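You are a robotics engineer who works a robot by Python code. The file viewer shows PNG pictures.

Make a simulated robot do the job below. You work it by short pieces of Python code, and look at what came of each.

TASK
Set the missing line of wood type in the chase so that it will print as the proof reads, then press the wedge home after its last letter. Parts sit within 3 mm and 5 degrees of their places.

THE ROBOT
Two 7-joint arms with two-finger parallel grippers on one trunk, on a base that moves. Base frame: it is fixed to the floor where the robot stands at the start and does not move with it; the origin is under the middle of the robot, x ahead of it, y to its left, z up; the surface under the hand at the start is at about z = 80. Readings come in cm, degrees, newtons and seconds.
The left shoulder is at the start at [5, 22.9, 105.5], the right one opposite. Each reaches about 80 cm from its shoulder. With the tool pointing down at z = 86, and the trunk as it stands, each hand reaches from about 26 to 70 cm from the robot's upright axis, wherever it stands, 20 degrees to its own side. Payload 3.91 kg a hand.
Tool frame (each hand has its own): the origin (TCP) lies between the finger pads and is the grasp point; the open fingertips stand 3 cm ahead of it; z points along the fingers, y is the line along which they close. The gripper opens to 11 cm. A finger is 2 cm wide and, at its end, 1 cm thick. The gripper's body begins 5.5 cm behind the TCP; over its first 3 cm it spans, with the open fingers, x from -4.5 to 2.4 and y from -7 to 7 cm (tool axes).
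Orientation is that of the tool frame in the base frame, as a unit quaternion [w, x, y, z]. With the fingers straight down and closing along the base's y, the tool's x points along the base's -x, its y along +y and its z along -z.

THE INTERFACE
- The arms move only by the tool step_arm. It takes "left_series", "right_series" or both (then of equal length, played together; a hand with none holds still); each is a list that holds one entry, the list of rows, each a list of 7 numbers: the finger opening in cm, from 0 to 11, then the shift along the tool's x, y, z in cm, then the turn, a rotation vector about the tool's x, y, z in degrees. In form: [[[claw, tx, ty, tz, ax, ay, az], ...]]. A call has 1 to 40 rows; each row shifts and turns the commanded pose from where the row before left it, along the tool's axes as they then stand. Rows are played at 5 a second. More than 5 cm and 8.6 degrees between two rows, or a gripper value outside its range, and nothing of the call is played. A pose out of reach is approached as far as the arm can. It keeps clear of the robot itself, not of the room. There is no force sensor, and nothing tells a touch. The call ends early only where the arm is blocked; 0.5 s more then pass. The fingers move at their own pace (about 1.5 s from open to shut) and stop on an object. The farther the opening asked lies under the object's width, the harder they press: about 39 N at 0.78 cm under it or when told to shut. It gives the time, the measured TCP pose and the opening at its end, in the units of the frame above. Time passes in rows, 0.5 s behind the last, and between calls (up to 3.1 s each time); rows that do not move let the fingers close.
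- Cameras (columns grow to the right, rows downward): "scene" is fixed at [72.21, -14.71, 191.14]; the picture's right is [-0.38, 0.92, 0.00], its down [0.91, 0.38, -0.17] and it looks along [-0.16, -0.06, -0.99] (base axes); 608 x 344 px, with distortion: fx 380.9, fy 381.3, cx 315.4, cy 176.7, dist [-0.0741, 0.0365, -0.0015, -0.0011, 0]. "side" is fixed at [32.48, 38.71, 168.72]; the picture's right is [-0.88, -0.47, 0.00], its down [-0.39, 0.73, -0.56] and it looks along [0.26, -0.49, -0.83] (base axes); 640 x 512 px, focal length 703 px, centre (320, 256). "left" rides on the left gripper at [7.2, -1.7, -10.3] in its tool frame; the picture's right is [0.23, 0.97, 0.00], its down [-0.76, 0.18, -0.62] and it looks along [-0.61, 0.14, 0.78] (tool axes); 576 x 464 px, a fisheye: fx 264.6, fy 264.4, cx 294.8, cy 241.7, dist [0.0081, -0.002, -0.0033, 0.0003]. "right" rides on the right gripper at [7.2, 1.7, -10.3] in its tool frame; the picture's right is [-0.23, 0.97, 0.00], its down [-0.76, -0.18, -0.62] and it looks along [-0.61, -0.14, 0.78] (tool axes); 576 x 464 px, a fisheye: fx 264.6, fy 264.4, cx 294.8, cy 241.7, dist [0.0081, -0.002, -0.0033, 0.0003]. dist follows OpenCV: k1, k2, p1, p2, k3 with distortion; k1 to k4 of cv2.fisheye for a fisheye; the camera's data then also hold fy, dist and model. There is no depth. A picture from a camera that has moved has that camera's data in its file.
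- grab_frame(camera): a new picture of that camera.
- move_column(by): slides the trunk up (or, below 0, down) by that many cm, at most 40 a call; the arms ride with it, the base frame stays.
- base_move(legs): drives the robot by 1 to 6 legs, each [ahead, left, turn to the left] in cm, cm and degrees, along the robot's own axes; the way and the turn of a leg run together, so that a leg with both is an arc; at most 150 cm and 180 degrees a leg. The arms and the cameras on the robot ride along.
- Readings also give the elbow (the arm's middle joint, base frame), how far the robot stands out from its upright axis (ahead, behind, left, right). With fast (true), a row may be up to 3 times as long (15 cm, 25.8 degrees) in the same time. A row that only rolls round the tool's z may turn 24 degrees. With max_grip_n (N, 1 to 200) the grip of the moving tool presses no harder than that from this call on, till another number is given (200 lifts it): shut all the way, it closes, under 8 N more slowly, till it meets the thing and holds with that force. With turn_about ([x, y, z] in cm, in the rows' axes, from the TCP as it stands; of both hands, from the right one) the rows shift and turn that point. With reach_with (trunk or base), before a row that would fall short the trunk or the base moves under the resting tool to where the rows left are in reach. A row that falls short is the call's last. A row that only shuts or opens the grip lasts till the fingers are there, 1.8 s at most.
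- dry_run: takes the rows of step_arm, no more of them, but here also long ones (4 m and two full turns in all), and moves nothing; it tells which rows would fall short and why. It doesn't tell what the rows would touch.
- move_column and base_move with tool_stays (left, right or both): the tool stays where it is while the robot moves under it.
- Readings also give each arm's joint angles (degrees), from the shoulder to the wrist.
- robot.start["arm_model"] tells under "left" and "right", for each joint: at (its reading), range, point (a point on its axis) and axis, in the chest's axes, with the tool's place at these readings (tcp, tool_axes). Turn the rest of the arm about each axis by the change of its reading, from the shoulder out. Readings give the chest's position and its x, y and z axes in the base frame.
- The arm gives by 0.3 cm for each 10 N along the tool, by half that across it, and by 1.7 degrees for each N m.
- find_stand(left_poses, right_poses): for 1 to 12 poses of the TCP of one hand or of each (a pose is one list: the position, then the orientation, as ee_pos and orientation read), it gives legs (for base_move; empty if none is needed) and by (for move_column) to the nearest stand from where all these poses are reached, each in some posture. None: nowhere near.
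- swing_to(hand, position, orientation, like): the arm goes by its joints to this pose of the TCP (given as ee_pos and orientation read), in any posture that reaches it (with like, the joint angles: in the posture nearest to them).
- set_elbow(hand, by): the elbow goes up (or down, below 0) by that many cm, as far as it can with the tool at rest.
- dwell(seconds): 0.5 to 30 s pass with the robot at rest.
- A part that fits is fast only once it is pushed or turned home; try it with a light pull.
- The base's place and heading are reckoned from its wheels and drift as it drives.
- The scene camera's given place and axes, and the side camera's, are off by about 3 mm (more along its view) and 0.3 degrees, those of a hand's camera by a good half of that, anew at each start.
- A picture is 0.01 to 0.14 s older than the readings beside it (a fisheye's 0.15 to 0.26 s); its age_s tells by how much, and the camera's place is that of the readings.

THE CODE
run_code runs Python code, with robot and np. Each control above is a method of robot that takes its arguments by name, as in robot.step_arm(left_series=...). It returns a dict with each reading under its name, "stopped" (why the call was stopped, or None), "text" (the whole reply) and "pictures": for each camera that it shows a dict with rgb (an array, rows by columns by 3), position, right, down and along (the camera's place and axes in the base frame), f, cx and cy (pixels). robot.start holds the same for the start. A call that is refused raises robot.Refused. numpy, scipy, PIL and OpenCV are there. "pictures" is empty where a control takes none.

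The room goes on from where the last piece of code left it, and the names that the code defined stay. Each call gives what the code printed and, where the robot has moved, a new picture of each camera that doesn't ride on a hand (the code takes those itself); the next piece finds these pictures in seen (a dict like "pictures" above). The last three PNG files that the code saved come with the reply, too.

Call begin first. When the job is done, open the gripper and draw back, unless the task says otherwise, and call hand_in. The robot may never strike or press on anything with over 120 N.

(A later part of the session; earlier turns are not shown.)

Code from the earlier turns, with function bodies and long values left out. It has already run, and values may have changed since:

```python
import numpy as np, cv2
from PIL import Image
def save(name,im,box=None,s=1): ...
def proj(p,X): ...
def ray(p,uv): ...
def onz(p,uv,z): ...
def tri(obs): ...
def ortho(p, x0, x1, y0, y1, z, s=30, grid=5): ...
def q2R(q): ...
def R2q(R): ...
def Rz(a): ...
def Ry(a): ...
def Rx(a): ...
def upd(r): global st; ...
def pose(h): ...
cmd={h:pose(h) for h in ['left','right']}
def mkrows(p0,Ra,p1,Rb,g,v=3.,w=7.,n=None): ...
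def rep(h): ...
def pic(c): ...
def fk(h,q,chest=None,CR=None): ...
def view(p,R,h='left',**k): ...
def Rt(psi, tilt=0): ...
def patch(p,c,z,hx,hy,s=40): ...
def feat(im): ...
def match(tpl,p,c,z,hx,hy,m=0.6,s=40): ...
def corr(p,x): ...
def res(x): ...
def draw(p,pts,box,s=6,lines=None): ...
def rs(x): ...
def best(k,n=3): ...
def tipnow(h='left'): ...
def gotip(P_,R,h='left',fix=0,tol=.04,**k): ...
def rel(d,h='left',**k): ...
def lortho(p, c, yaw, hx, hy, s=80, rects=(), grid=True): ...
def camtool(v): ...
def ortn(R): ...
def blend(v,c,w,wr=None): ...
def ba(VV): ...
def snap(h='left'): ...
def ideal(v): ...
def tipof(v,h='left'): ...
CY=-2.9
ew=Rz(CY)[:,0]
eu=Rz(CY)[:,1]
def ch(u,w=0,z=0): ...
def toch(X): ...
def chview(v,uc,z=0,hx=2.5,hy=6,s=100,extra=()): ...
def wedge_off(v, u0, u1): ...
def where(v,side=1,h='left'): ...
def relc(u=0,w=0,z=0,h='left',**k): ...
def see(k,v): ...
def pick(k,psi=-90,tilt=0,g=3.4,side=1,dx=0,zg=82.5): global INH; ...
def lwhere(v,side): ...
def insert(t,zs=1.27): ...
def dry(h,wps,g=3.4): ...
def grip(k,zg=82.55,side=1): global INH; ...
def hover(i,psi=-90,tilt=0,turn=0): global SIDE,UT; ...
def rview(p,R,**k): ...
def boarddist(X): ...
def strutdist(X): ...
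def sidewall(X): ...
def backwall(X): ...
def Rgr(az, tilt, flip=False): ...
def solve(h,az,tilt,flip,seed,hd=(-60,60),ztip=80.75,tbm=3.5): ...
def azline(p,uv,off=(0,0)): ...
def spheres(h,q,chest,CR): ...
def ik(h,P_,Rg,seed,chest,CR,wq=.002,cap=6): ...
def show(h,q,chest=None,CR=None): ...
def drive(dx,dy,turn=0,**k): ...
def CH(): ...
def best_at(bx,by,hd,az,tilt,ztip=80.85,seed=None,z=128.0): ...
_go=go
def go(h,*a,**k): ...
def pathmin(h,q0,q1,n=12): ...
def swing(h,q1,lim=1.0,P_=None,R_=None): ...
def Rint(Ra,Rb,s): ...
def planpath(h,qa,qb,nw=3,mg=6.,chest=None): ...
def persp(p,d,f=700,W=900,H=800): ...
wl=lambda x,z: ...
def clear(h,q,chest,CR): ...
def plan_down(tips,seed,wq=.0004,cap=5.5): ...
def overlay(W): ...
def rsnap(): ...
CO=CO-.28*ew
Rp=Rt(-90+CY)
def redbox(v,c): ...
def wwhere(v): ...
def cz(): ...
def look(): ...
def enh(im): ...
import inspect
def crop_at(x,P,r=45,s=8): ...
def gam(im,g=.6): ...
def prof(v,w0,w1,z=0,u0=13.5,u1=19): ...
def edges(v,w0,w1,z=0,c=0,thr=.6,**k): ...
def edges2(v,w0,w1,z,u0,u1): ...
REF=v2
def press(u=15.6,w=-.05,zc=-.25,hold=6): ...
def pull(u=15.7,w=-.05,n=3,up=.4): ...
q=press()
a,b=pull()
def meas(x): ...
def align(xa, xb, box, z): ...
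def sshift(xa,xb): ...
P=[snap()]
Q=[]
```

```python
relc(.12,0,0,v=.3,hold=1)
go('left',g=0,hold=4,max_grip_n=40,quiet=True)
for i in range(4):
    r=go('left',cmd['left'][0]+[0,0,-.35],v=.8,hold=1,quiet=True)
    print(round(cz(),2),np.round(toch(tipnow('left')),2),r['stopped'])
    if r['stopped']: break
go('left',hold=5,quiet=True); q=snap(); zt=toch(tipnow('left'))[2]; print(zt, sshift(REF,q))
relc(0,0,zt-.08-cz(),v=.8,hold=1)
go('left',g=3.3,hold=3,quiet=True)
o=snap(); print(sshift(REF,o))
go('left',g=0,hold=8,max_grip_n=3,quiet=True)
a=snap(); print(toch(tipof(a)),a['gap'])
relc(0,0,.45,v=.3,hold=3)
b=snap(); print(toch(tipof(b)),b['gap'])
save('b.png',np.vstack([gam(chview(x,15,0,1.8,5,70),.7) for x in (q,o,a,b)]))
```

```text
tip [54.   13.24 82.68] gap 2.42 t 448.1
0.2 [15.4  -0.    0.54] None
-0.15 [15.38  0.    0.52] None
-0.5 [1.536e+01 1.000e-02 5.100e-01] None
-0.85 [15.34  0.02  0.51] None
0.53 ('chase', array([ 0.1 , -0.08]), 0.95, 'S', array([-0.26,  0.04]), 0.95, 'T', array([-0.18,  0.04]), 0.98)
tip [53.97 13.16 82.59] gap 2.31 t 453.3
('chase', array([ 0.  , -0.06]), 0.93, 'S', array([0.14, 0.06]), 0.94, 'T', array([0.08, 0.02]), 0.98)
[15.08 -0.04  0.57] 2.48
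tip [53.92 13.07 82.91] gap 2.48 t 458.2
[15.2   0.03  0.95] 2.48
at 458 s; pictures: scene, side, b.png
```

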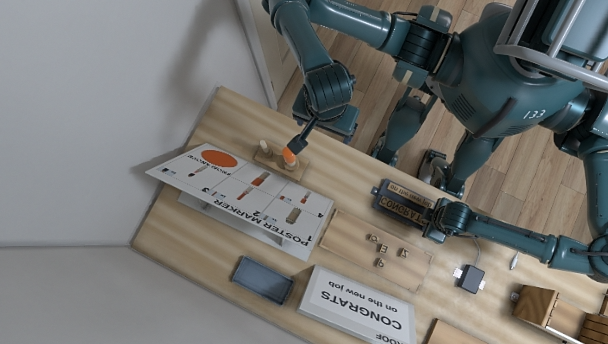

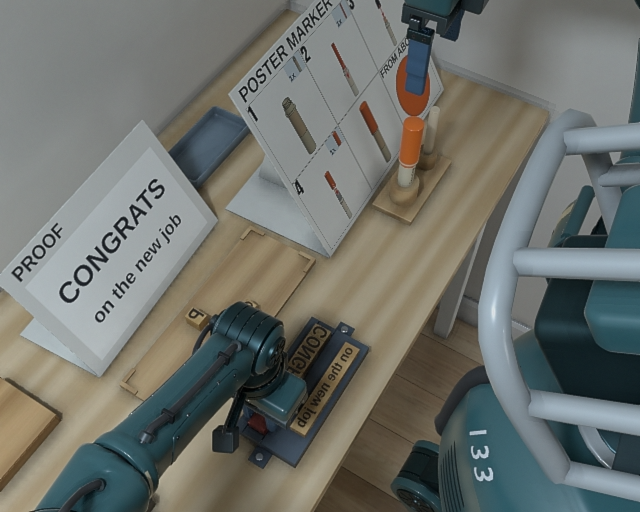

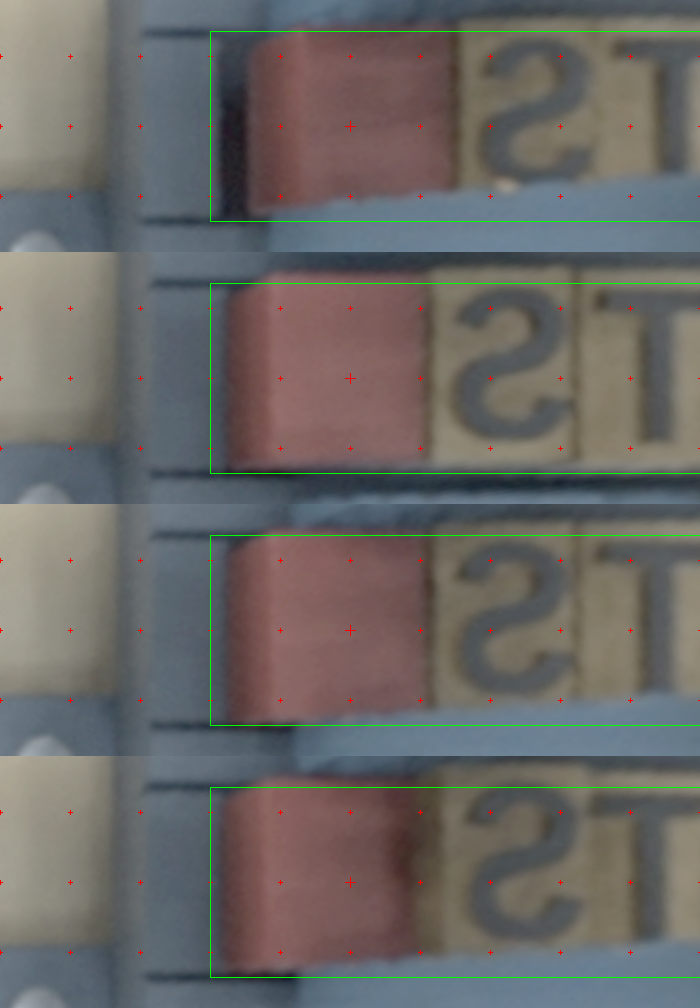

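```python
relc(0,0,-.45,v=.3,hold=2)
go('left',g=3.3,hold=4,quiet=True)
o=snap(); print(toch(tipof(o)),sshift(REF,o))
relc(0,0,3.2,v=1.5)
go('left',g=7,quiet=True)
gotip(ch(9.5,0,4),Rp,v=2,hold=3)
n1=snap()
gotip(ch(1.5,0,4),Rp,v=3,hold=3)
n2=snap()
gotip(ch(-5.5,0,4),Rp,v=3,hold=3)
n3=snap()
save('b.png',gam(chview(o,15,0,1.8,5,70),.7))
ims=[gam(lortho(x,ch(8.5,0,1.3),CY,2.5,10.5,60,grid=False),.7) for x in (n1,n2,n3)]
Image.fromarray(np.vstack(ims)).save('a.png')
```

```text
tip [53.97 13.05 82.52] gap 2.48 t 459.1
[15.09  0.05  0.5 ] ('chase', array([-0.02,  0.  ]), 0.94, 'S', array([0.2 , 0.04]), 0.93, 'T', array([0.12, 0.  ]), 0.97)
tip [54.11 13.02 85.87] gap 3.23 t 461.5
tip [53.69  7.46 86.26] err [0.05 0.06 0.26] rerr [-0.2  0.   0.1] gap 6.98 t 463.8
tip [53.35 -0.57 85.95] err [ 0.11  0.02 -0.05] rerr [-0.2  0.   0.1] gap 6.98 t 465.1
tip [53.01 -7.44 86.24] err [0.13 0.14 0.24] rerr [-0.2  0.   0.1] gap 6.98 t 466.4
at 466 s; pictures: scene, side, b.png, a.png
```

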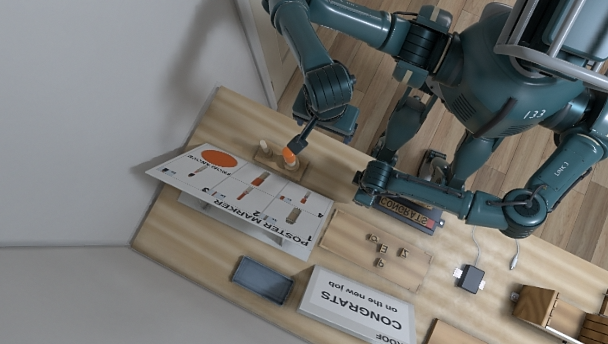

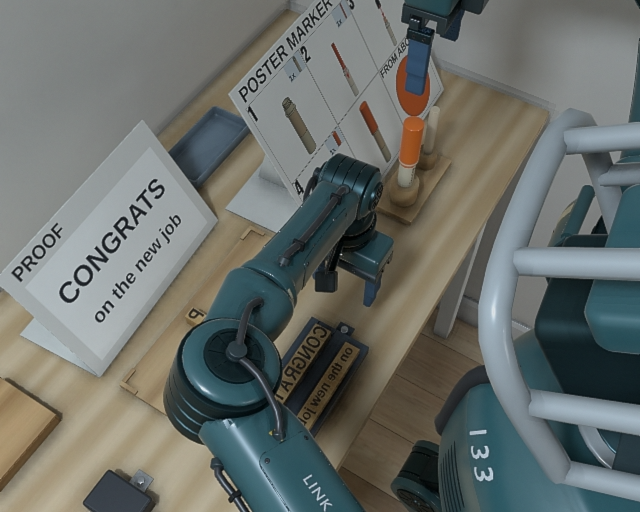

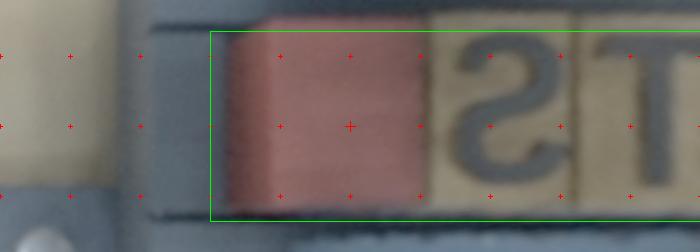

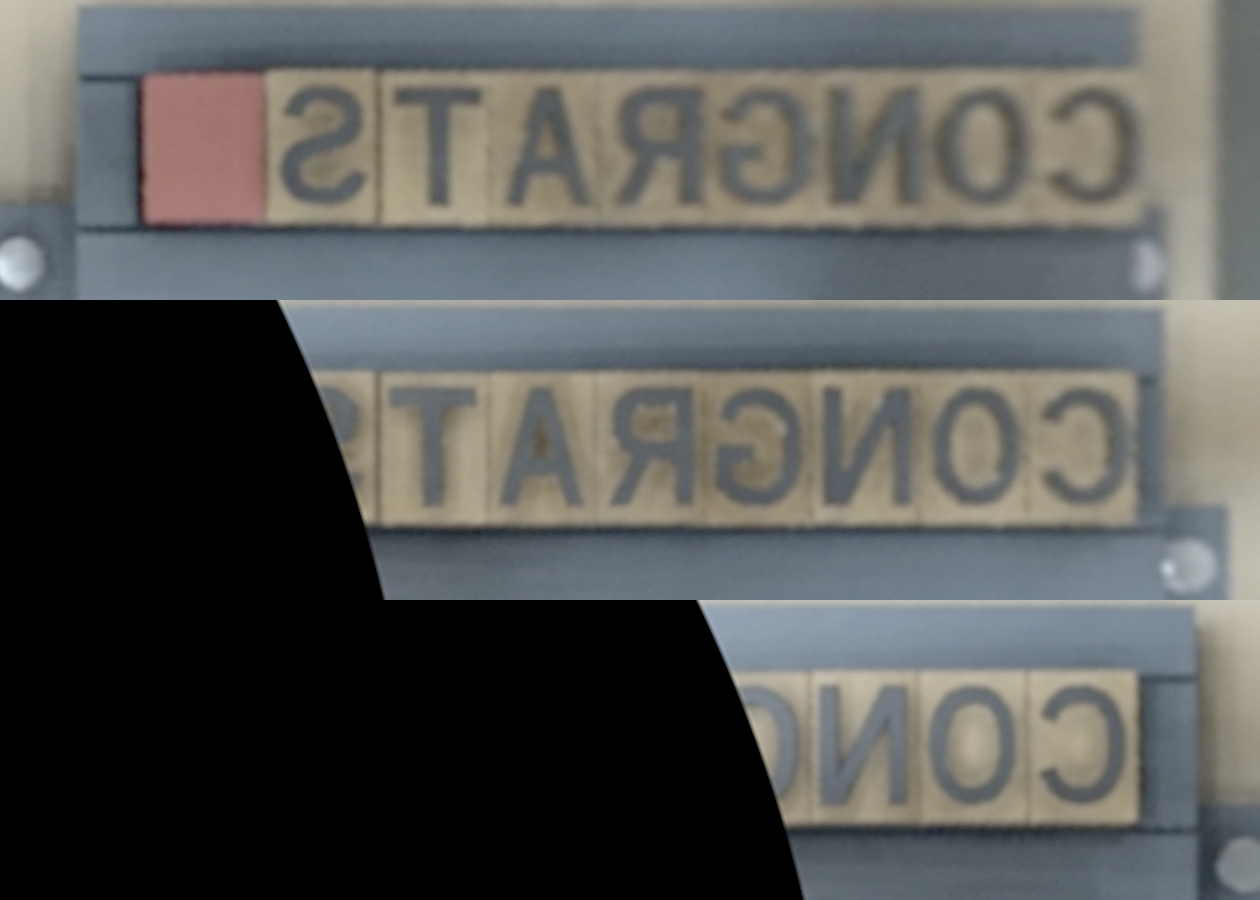

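```python
gotip(ch(15.9,-.05,4),Rp,g=3.3,v=3)
a,b=pull(u=15.95)
save('b.png',np.vstack([gam(chview(x,15,0,2.2,5,80),.7) for x in (a,b)]))
```

```text
tip [54.08 13.94 86.09] err [0.16 0.14 0.09] rerr [-0.4 -0.4  0.1] gap 4.19 t 468.5
tip [54.06 14.07 84.16] err [0.14 0.22 0.16] rerr [-0.1 -0.4  0.1] gap 3.29 t 469.4
tip [53.97 14.06 82.58] err [0.05 0.21 0.13] rerr [-0.1 -0.4  0.1] gap 3.29 t 470.3
[16.19 -0.02  0.54] 2.41
tip [53.99 14.12 82.9 ] gap 2.41 t 473.9
[ 1.625e+01 -1.000e-02  9.500e-01] 2.41
   [(11.49, -1.4), (11.68, 0.5), (11.91, -0.5), (13.37, 0.8), (13.61, -1.7), (13.8, 1.4), (16.02, -0.6), (16.35, -0.8), (16.7, -0.7), (18.82, 0.8)]
   [(11.6, -1.3), (11.98, -0.6), (13.32, -0.5), (13.55, 1.3), (16.4, -0.5), (16.65, -2.2), (16.82, 0.5), (17.81, 0.6), (18.14, -0.6), (18.79, 0.6)]
at 474 s; pictures: scene, side, b.png
```

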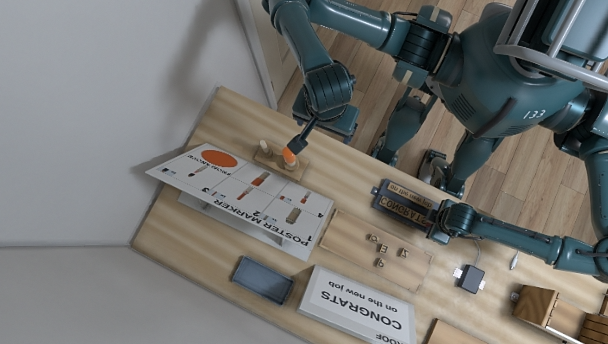

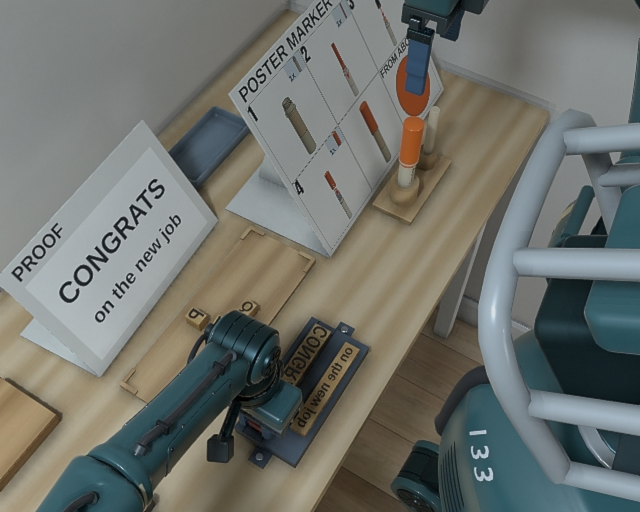

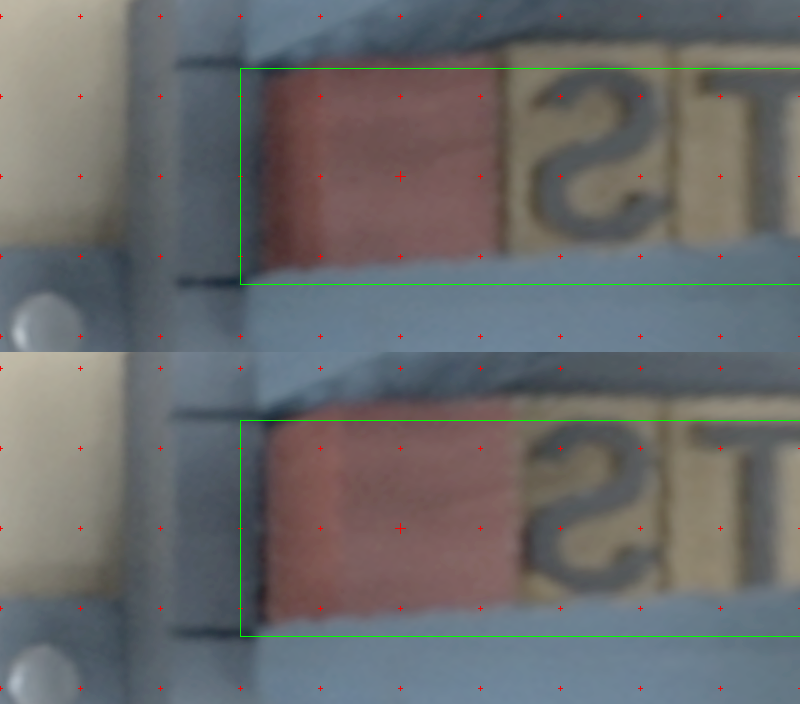

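```python
relc(0,0,-.35,v=.3,hold=2)
go('left',g=3.3,hold=4,quiet=True)
q=press(u=15.65,w=-.1)
a,b=pull(u=15.9,n=1,up=.45)
save('b.png',np.vstack([gam(chview(x,15,0,2.2,5,80),.7) for x in (q,a,b)]))
```

```text
tip [54.04 14.17 82.59] gap 2.41 t 474.8
tip [54.11 14.1  84.77] gap 3.31 t 477.1
tip [53.94 13.78 83.82] err [0.09 0.23 0.12] rerr [-0.  -0.3 -0. ] gap 0.04 t 479.8
1.3 [16.01  0.    1.44] None
0.9 [15.84 -0.19  1.22] None
0.5 [15.83 -0.18  1.22] None
0.1 [15.83 -0.18  1.21] None
-0.25 [15.83 -0.17  1.21] None
[15.83 -0.16  1.21]
tip [53.93 13.83 84.77] gap 0.02 t 484.9
tip [54.01 13.97 84.13] err [0.09 0.17 0.13] rerr [-0.1 -0.4 -0. ] gap 3.31 t 486.7
tip [54.   13.93 82.66] err [0.08 0.13 0.21] rerr [-0.3 -0.4 -0. ] gap 3.31 t 487.5
[1.605e+01 1.000e-02 5.500e-01] 2.41
tip [54.08 14.11 83.11] gap 2.42 t 491.8
[16.17  0.06  1.01] 2.42
   [(11.49, -1.3), (11.85, -0.7), (12.29, 0.6), (13.33, 0.9), (13.58, -1.5), (13.78, 1.2), (15.95, -0.6), (16.28, -0.7), (16.4, -0.7), (16.63, -0.8), (17.7, 0.6), (18.71, 0.6)]
   [(11.68, -1.3), (12.07, -0.5), (13.63, 1.0), (16.48, -0.7), (16.69, -1.7), (17.83, 0.6), (18.79, 0.6)]
at 492 s; pictures: scene, side, b.png
```

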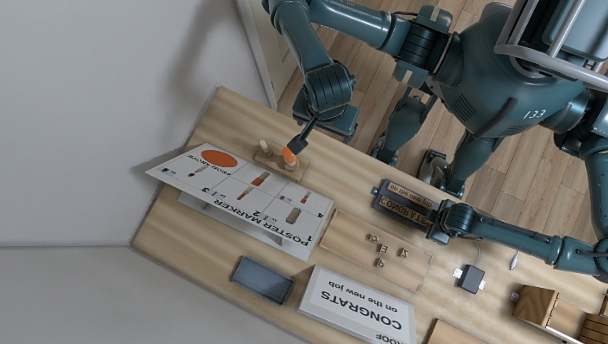

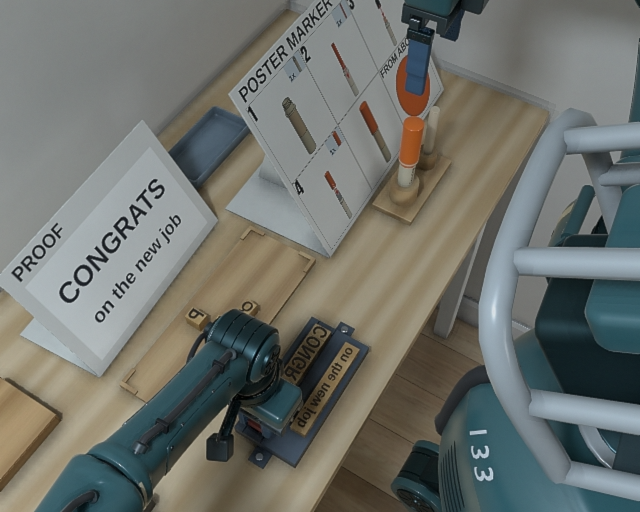

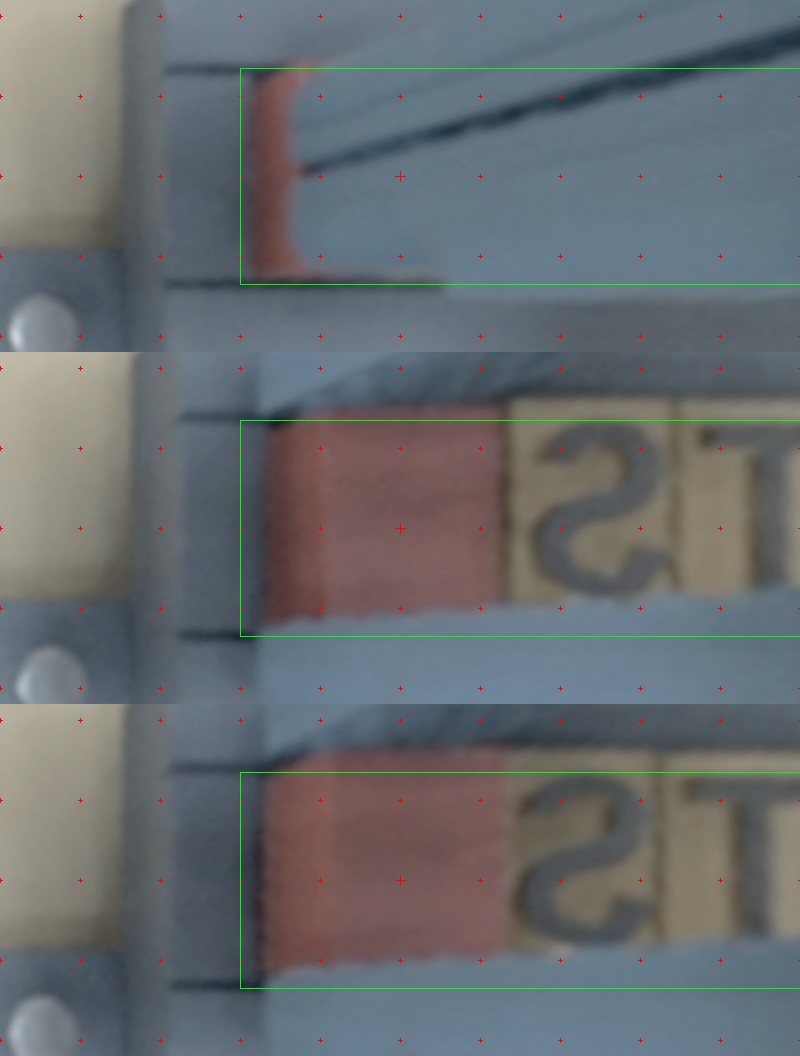

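```python
go('left',g=1.7,hold=4,max_grip_n=15,quiet=True)
relc(0,0,1.5,v=.6); relc(0,0,4,v=2,hold=2)
H0=snap(); print(toch(tipof(H0)),H0['gap'])
for k in ['W%d'%i for i in range(7,18)]:
    x=globals()[k]
    print(k,np.round(x['position'],1), np.round(tipof(x),2) if 'tp' in x else None, x.get('gap'))
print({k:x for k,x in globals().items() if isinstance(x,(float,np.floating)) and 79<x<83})
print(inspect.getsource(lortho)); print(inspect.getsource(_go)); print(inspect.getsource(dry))
save('a.png',gam(H0['rgb'],.8),None,2)
```

```text
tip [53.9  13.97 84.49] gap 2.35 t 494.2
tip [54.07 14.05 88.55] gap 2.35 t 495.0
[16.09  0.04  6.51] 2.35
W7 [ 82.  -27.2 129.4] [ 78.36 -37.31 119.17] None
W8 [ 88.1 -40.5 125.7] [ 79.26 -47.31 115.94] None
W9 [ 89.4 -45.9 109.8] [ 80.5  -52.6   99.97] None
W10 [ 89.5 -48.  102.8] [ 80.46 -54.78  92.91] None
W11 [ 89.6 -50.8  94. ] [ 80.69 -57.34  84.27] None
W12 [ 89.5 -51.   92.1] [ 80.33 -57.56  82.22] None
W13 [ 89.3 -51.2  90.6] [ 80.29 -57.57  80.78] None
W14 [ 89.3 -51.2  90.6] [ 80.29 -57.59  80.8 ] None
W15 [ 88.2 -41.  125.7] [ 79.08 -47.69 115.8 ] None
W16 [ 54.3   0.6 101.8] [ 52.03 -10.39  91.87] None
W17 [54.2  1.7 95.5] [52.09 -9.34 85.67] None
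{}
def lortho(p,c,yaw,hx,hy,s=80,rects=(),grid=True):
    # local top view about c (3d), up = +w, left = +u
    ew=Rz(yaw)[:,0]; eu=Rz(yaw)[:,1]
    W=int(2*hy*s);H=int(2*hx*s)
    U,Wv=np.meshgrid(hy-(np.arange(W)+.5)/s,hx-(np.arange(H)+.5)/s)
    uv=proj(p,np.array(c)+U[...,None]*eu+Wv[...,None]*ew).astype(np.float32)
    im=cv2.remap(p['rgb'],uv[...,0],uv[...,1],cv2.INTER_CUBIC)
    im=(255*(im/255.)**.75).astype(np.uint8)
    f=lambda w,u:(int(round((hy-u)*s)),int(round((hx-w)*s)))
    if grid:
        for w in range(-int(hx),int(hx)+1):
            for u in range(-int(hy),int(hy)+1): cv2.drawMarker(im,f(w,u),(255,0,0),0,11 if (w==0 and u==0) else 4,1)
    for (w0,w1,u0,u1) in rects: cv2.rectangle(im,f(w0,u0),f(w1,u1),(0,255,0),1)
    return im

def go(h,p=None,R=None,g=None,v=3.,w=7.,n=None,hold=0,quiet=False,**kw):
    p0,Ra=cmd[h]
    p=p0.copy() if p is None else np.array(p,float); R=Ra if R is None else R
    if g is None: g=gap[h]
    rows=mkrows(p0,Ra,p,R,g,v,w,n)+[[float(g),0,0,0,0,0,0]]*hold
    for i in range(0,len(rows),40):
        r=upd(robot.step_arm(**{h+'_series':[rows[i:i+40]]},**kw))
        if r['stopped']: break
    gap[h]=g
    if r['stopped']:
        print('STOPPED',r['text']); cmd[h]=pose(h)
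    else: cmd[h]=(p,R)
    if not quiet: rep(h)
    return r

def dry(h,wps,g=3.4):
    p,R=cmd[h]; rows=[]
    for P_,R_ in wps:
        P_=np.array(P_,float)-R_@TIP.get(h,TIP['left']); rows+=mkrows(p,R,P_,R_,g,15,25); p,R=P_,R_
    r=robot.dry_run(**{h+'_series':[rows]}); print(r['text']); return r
at 495 s; pictures: scene, side, a.png
```

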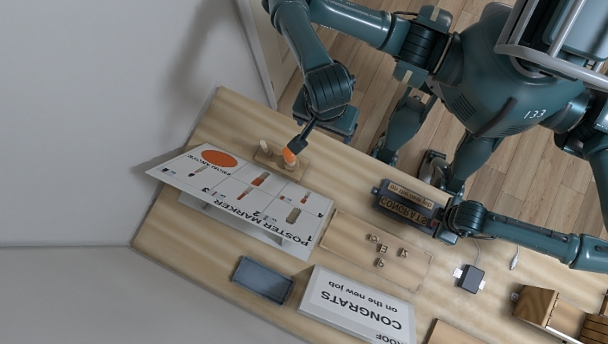

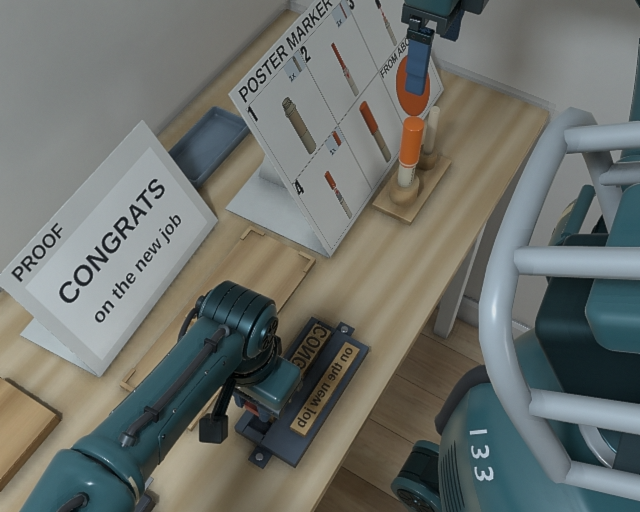

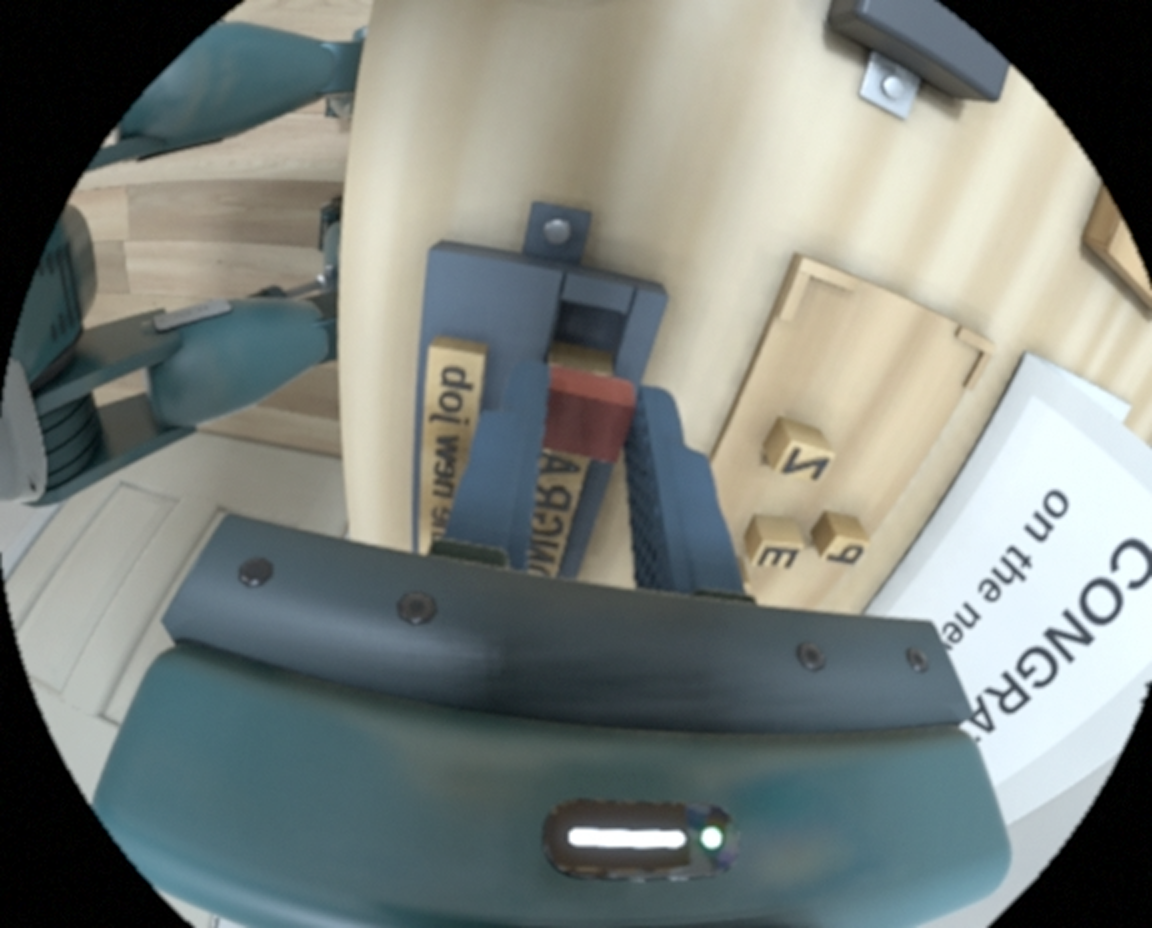

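```python
Ra_=Rt(-90+CY-90); Rb_=Rt(-90+CY+90)
SP=np.array([55.,23.,80.])
save('a.png',lortho(H0,SP,0,9,10,40))
dry('left',[(SP+[0,0,8],Rp),(SP+[0,0,8],Ra_),(SP+[0,0,1.3],Ra_),(SP+[0,0,8],Ra_),(SP+[0,0,8],Rp),(SP+[0,0,8],Rb_),(SP+[0,0,1.3],Rb_)],g=1.7)
```

```text
every row is in reach
at 495 s; pictures: scene, side, a.png
```

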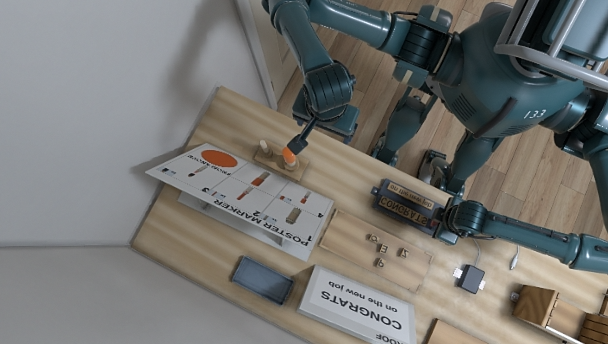

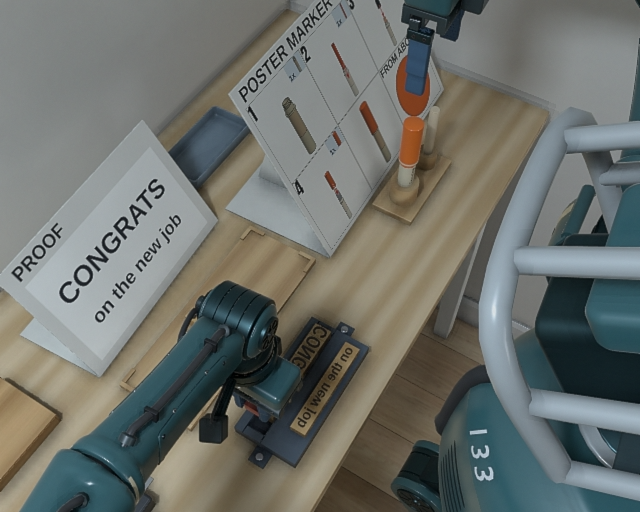

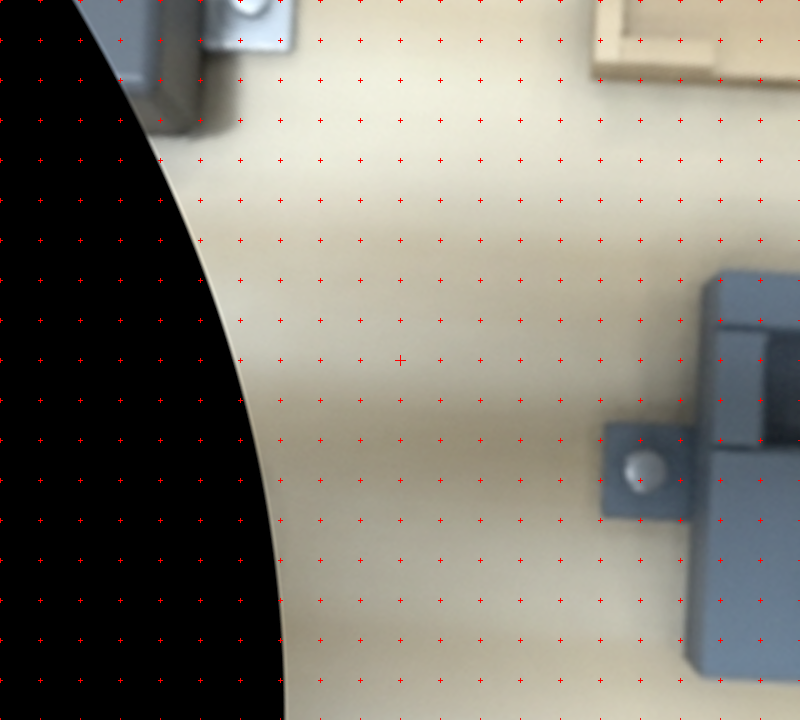

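```python
gotip(SP+[0,0,8.5],Rp,v=2.5)
gotip(SP+[0,0,8.5],Ra_,w=7)
gotip(SP+[0,0,2.4],Ra_,v=2,hold=1)
for z in (2.0,1.7,1.45,1.2):
    gotip(SP+[0,0,z],Ra_,v=.6,hold=1)
    if tipnow('left')[2]-80-z>.3: break
H1=snap()
save('a.png',gam(H1['rgb'],.8),(200,130,400,330),5)
```

```text
tip [55.18 23.34 88.38] err [ 0.18  0.34 -0.12] rerr [-0.2 -0.2  0.1] gap 2.35 t 496.3
tip [55.02 23.21 88.57] err [0.02 0.21 0.07] rerr [-0.1 -0.1 -0.1] gap 2.35 t 499.3
tip [55.03 23.15 82.46] err [0.03 0.15 0.06] rerr [-0.  -0.2  0.3] gap 2.35 t 500.5
tip [55.03 23.12 82.1 ] err [0.03 0.12 0.1 ] rerr [-0.  -0.2  0.3] gap 2.35 t 501.0
tip [54.94 23.21 81.86] err [-0.06  0.21  0.16] rerr [-0.  -0.2  0.3] gap 2.35 t 501.5
tip [54.94 23.19 81.84] err [-0.06  0.19  0.39] rerr [-0.  -0.2  0.3] gap 2.35 t 502.0
at 502 s; pictures: scene, side, a.png
```

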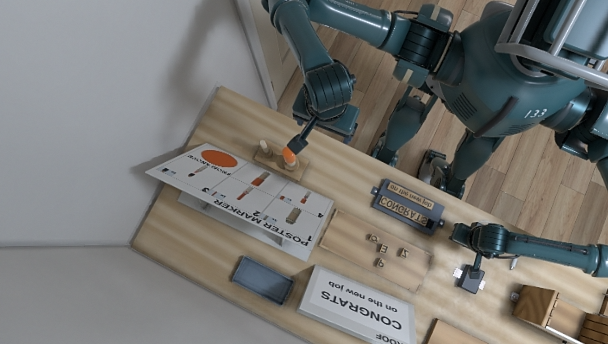

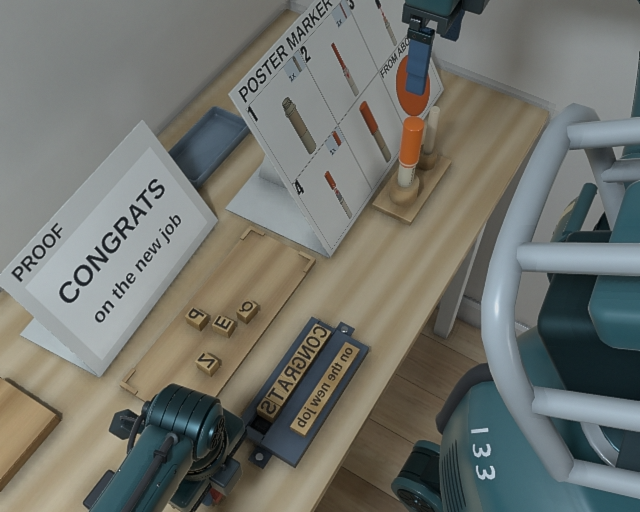

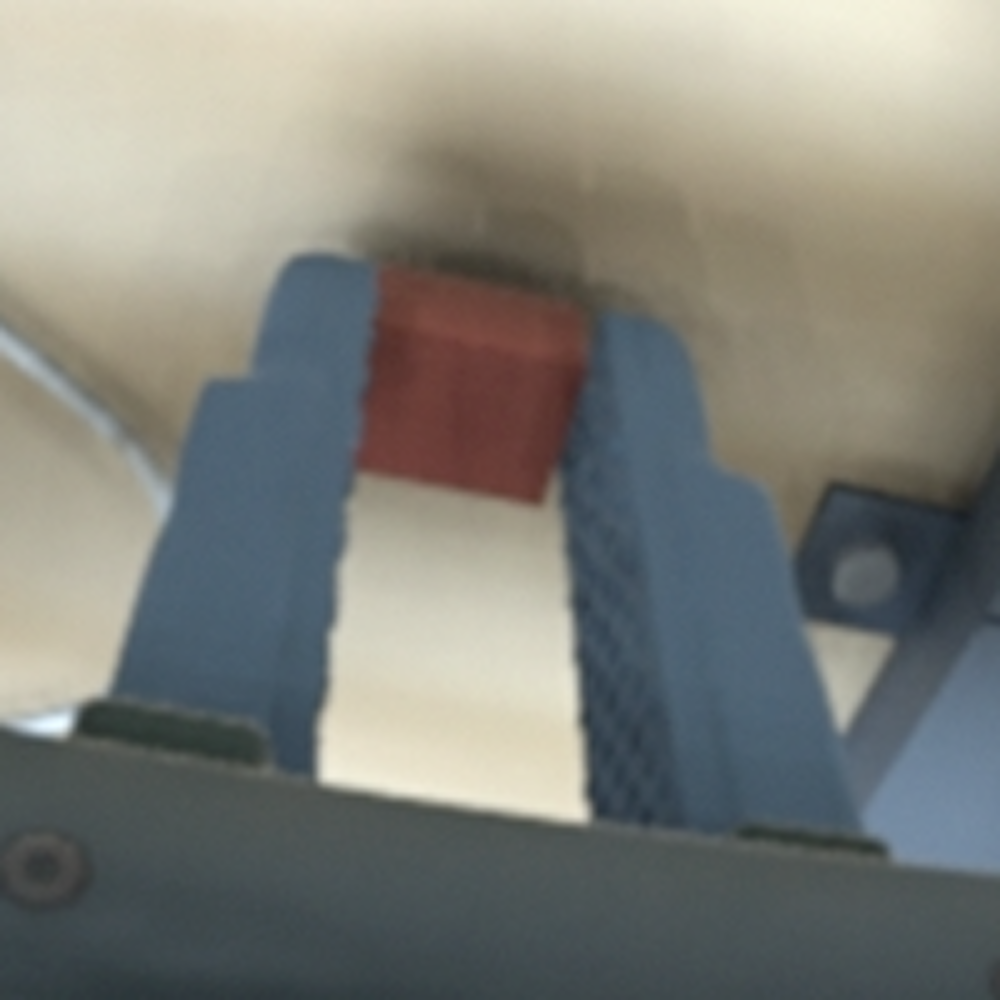

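```python
rel([0,0,.3],'left',v=.6)
go('left',g=4,hold=4,quiet=True)
WP=tipnow('left').copy(); print(WP)
gotip(SP+[0,0,6],Ra_,v=2)
gotip(SP+[0,0,6],Rp,g=9,w=7)
gotip(SP+[0,3.0,4.2],Rp,v=2,hold=3)
E1=snap()
gotip(SP+[0,-3,5],Rp,v=2,hold=3)
E2=snap()
wc=np.array([54.6,23.2,81.5])
Image.fromarray(np.hstack([gam(crop_at(E1,wc,40,8),.7),gam(crop_at(E2,wc,40,8),.7)])).save('a.png')
Image.fromarray(np.hstack([gam(crop_at(E1,ch(15.7,0,0),40,8),.5),gam(crop_at(E2,ch(15.7,0,0),40,8),.5)])).save('b.png')
```

```text
tip [54.95 23.2  81.85] gap 2.35 t 502.5
[54.9345706  23.20062806 81.85818286]
tip [55.04 23.14 85.99] err [ 0.04  0.14 -0.01] rerr [-0.  -0.1  0.2] gap 3.97 t 505.0
tip [55.   23.2  86.19] err [-0.    0.2   0.19] rerr [ 0.2 -0.2  0.5] gap 9.01 t 508.0
tip [54.94 26.29 84.33] err [-0.06  0.29  0.13] rerr [ 0.1 -0.2  0.3] gap 9.01 t 509.0
tip [54.99 20.15 85.08] err [-0.01  0.15  0.08] rerr [ 0.1 -0.2  0.3] gap 9.01 t 510.5
at 511 s; pictures: scene, side, a.png, b.png
```

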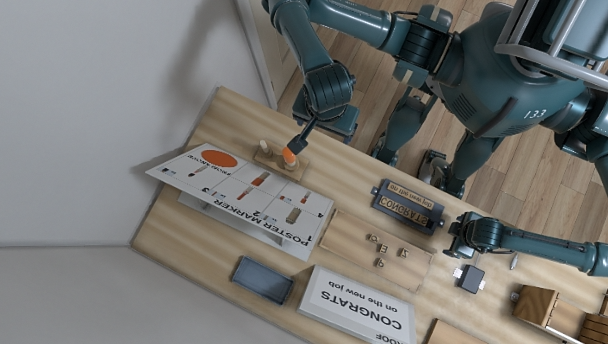

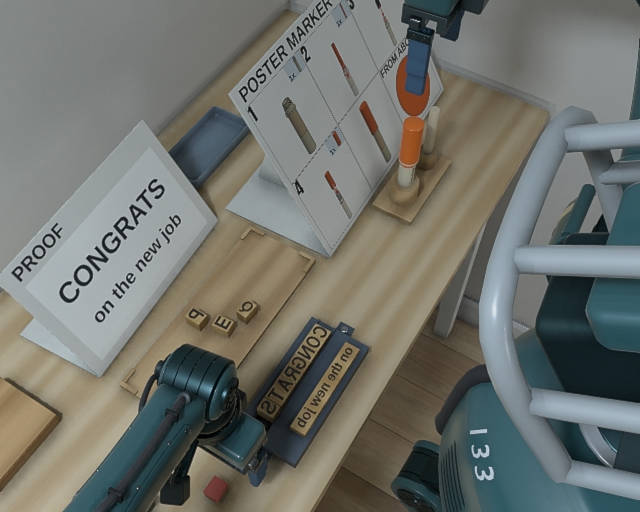

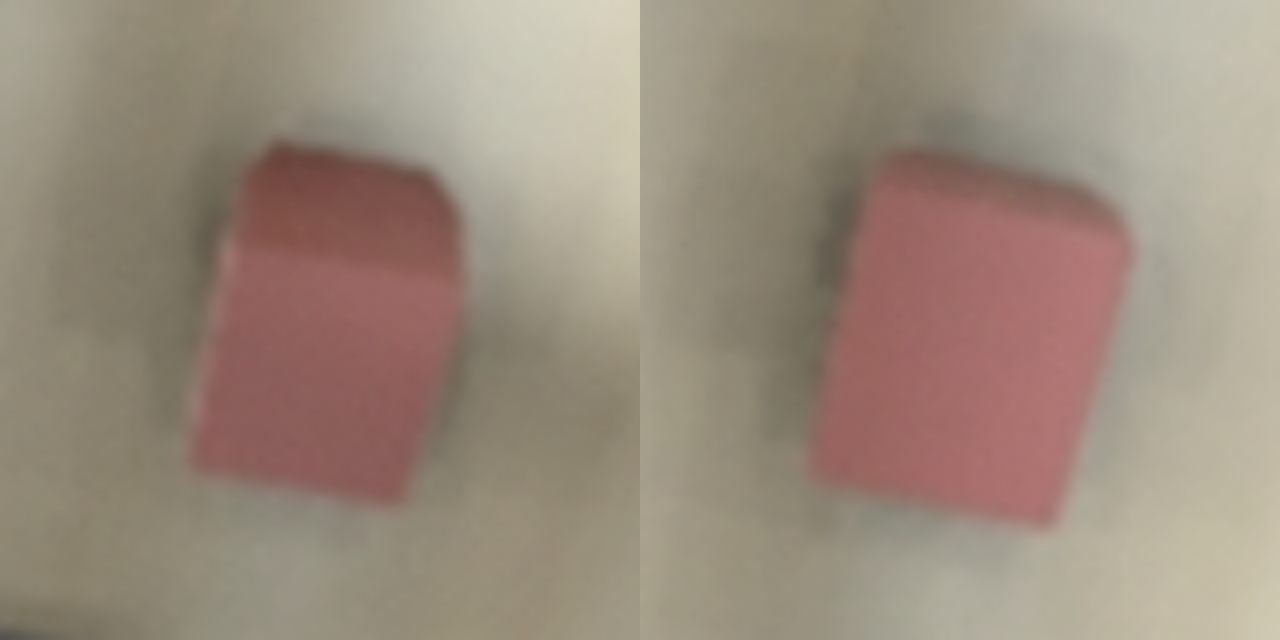

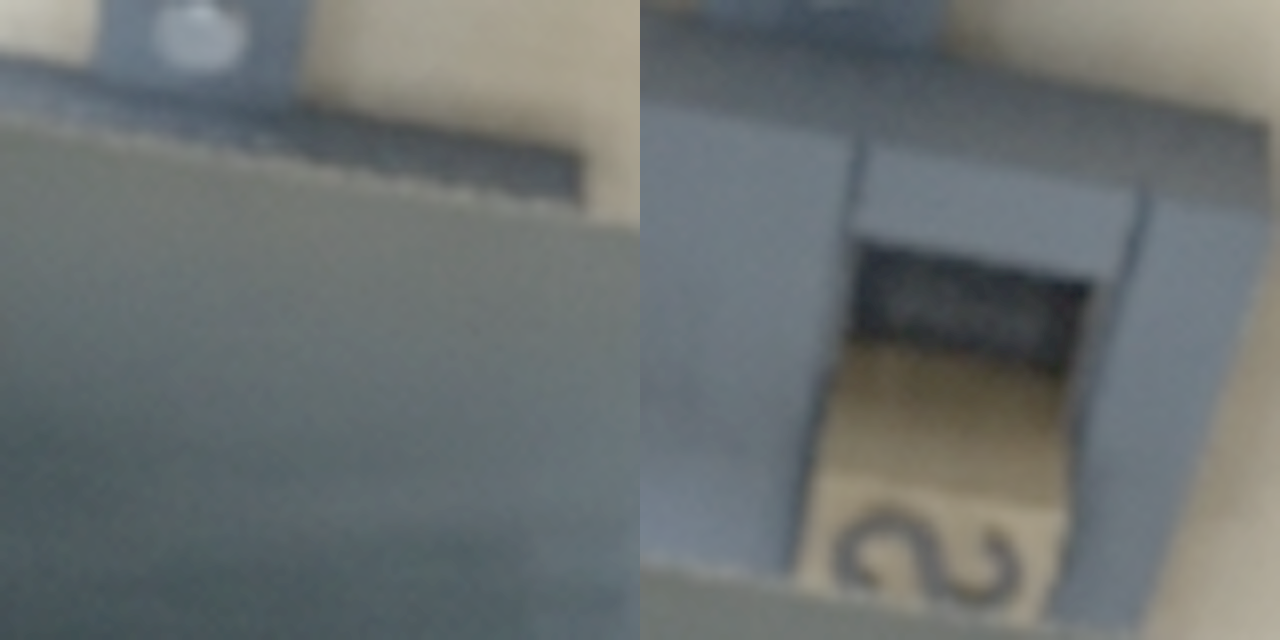

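```python
def vface(x,c,e1,hw,z0,z1,s=150):
    a=np.arange(-hw,hw,1/s); z=np.arange(z1,z0,-1/s)
    X=np.array([c[0],c[1],0])+a[None,:,None]*e1+z[:,None,None]*np.array([0,0,1.])
    uv=proj(x,X).astype(np.float32); im=gam(cv2.remap(x['rgb'],uv[...,0],uv[...,1],cv2.INTER_CUBIC),.6).copy()
    for zz in np.arange(np.ceil(z0*2)/2,z1,.5):
        r=int((z1-zz)*s); cv2.line(im,(0,r),(25,r),(255,255,0),1); cv2.putText(im,'%.1f'%zz,(28,r+4),0,.45,(255,255,0),1)
    return im
# top outline of the wedge in both pictures at trial heights
def outline(x,z):
    im=lortho(x,[54.6,23.2,z],CY,2.5,3,100,grid=False).astype(float)
    m=((im[...,0]-im[...,1])/(im[...,0]+10)>.12)
    cols=np.where(m[200:300].mean(0)>.5)[0]; far=cols.max()
    rows=np.where(m[:,far-150:far-30].mean(1)>.5)[0]
    return round(3-(far+1)/100,2),round(3-cols.min()/100,2),round(2.5-rows.min()/100,2),round(2.5-(rows.max()+1)/100,2)
for z in (82.2,82.5,82.8): print(z,outline(E1,z),outline(E2,z))
u_near=outline(E2,82.5)[0]
cf=np.array([54.6,23.2,0])+(u_near+2.42)*eu
Image.fromarray(np.hstack([vface(E1,cf,ew,2,80,84),vface(E2,ch(14.75,0,0),ew,2,80,84)])).save('a.png')
Image.fromarray(vface(E2,ch(17.93,1,0),ew,3,79.5,83)).save('b.png')
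```

```text
82.2 (np.float64(-1.36), np.float64(2.2), np.float64(1.08), np.float64(-1.11)) (np.float64(-1.32), np.float64(1.49), np.float64(1.02), np.float64(-1.12))
82.5 (np.float64(-1.12), np.float64(2.36), np.float64(1.03), np.float64(-1.12)) (np.float64(-1.21), np.float64(1.54), np.float64(0.98), np.float64(-1.12))
82.8 (np.float64(-0.89), np.float64(2.52), np.float64(0.97), np.float64(-1.13)) (np.float64(-1.11), np.float64(1.6), np.float64(0.94), np.float64(-1.12))
at 511 s; pictures: a.png, b.png
```

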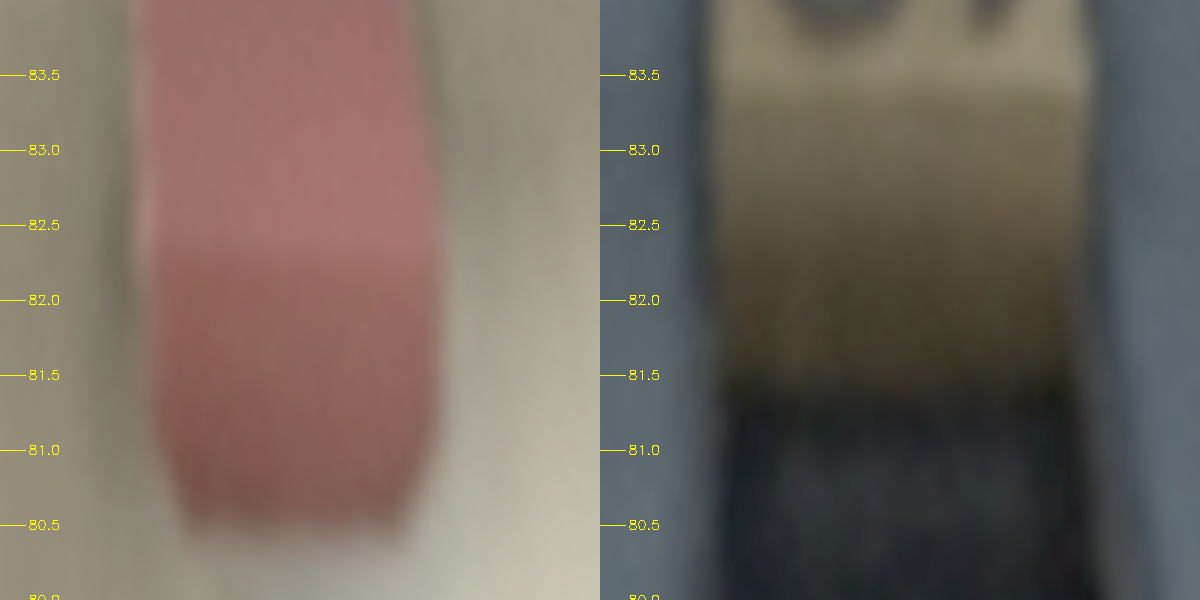

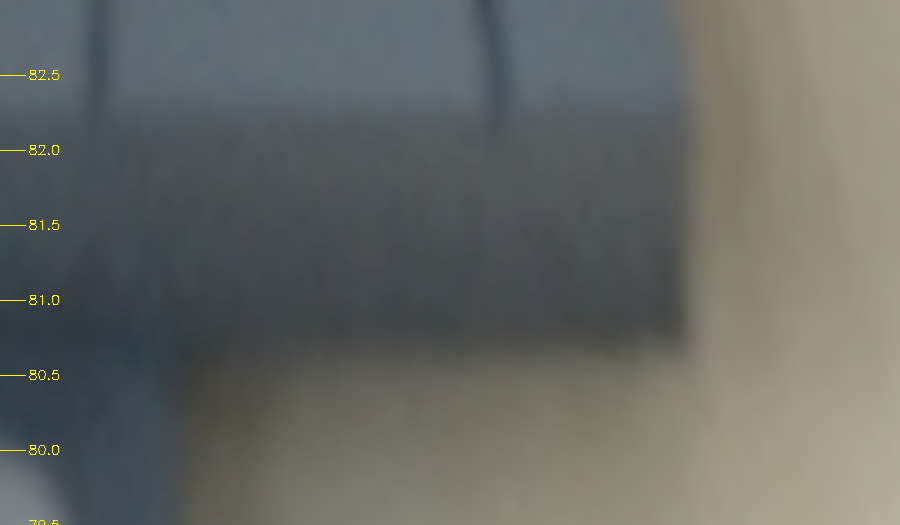

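```python
WC=np.array([54.54,23.16,82.35])
gotip(WC+[0,0,4],Rp,g=4,v=2)
gotip(WC+[-.3,-.15,4],Rb_,w=7)
gotip(WC+[-.3,-.15,.6],Rb_,v=1.5,hold=2)
v=snap(); t=tipof(v); print(t)
save('a.png',lortho(v,WC,CY,3,3,100,[(-1,1,-1.21,1.21)]))
```

```text
tip [54.56 23.39 86.38] err [0.02 0.23 0.03] rerr [-0.1 -0.2  0.3] gap 7.44 t 511.4
tip [54.15 23.19 86.51] err [-0.09  0.18  0.16] rerr [-0.1 -0.2  0.4] gap 4.11 t 514.5
tip [54.11 23.23 83.01] err [-0.13  0.22  0.06] rerr [-0.1 -0.2  0.4] gap 4.0 t 515.6
[54.25134731 23.20615361 83.03231739]
at 516 s; pictures: scene, side, a.png
```

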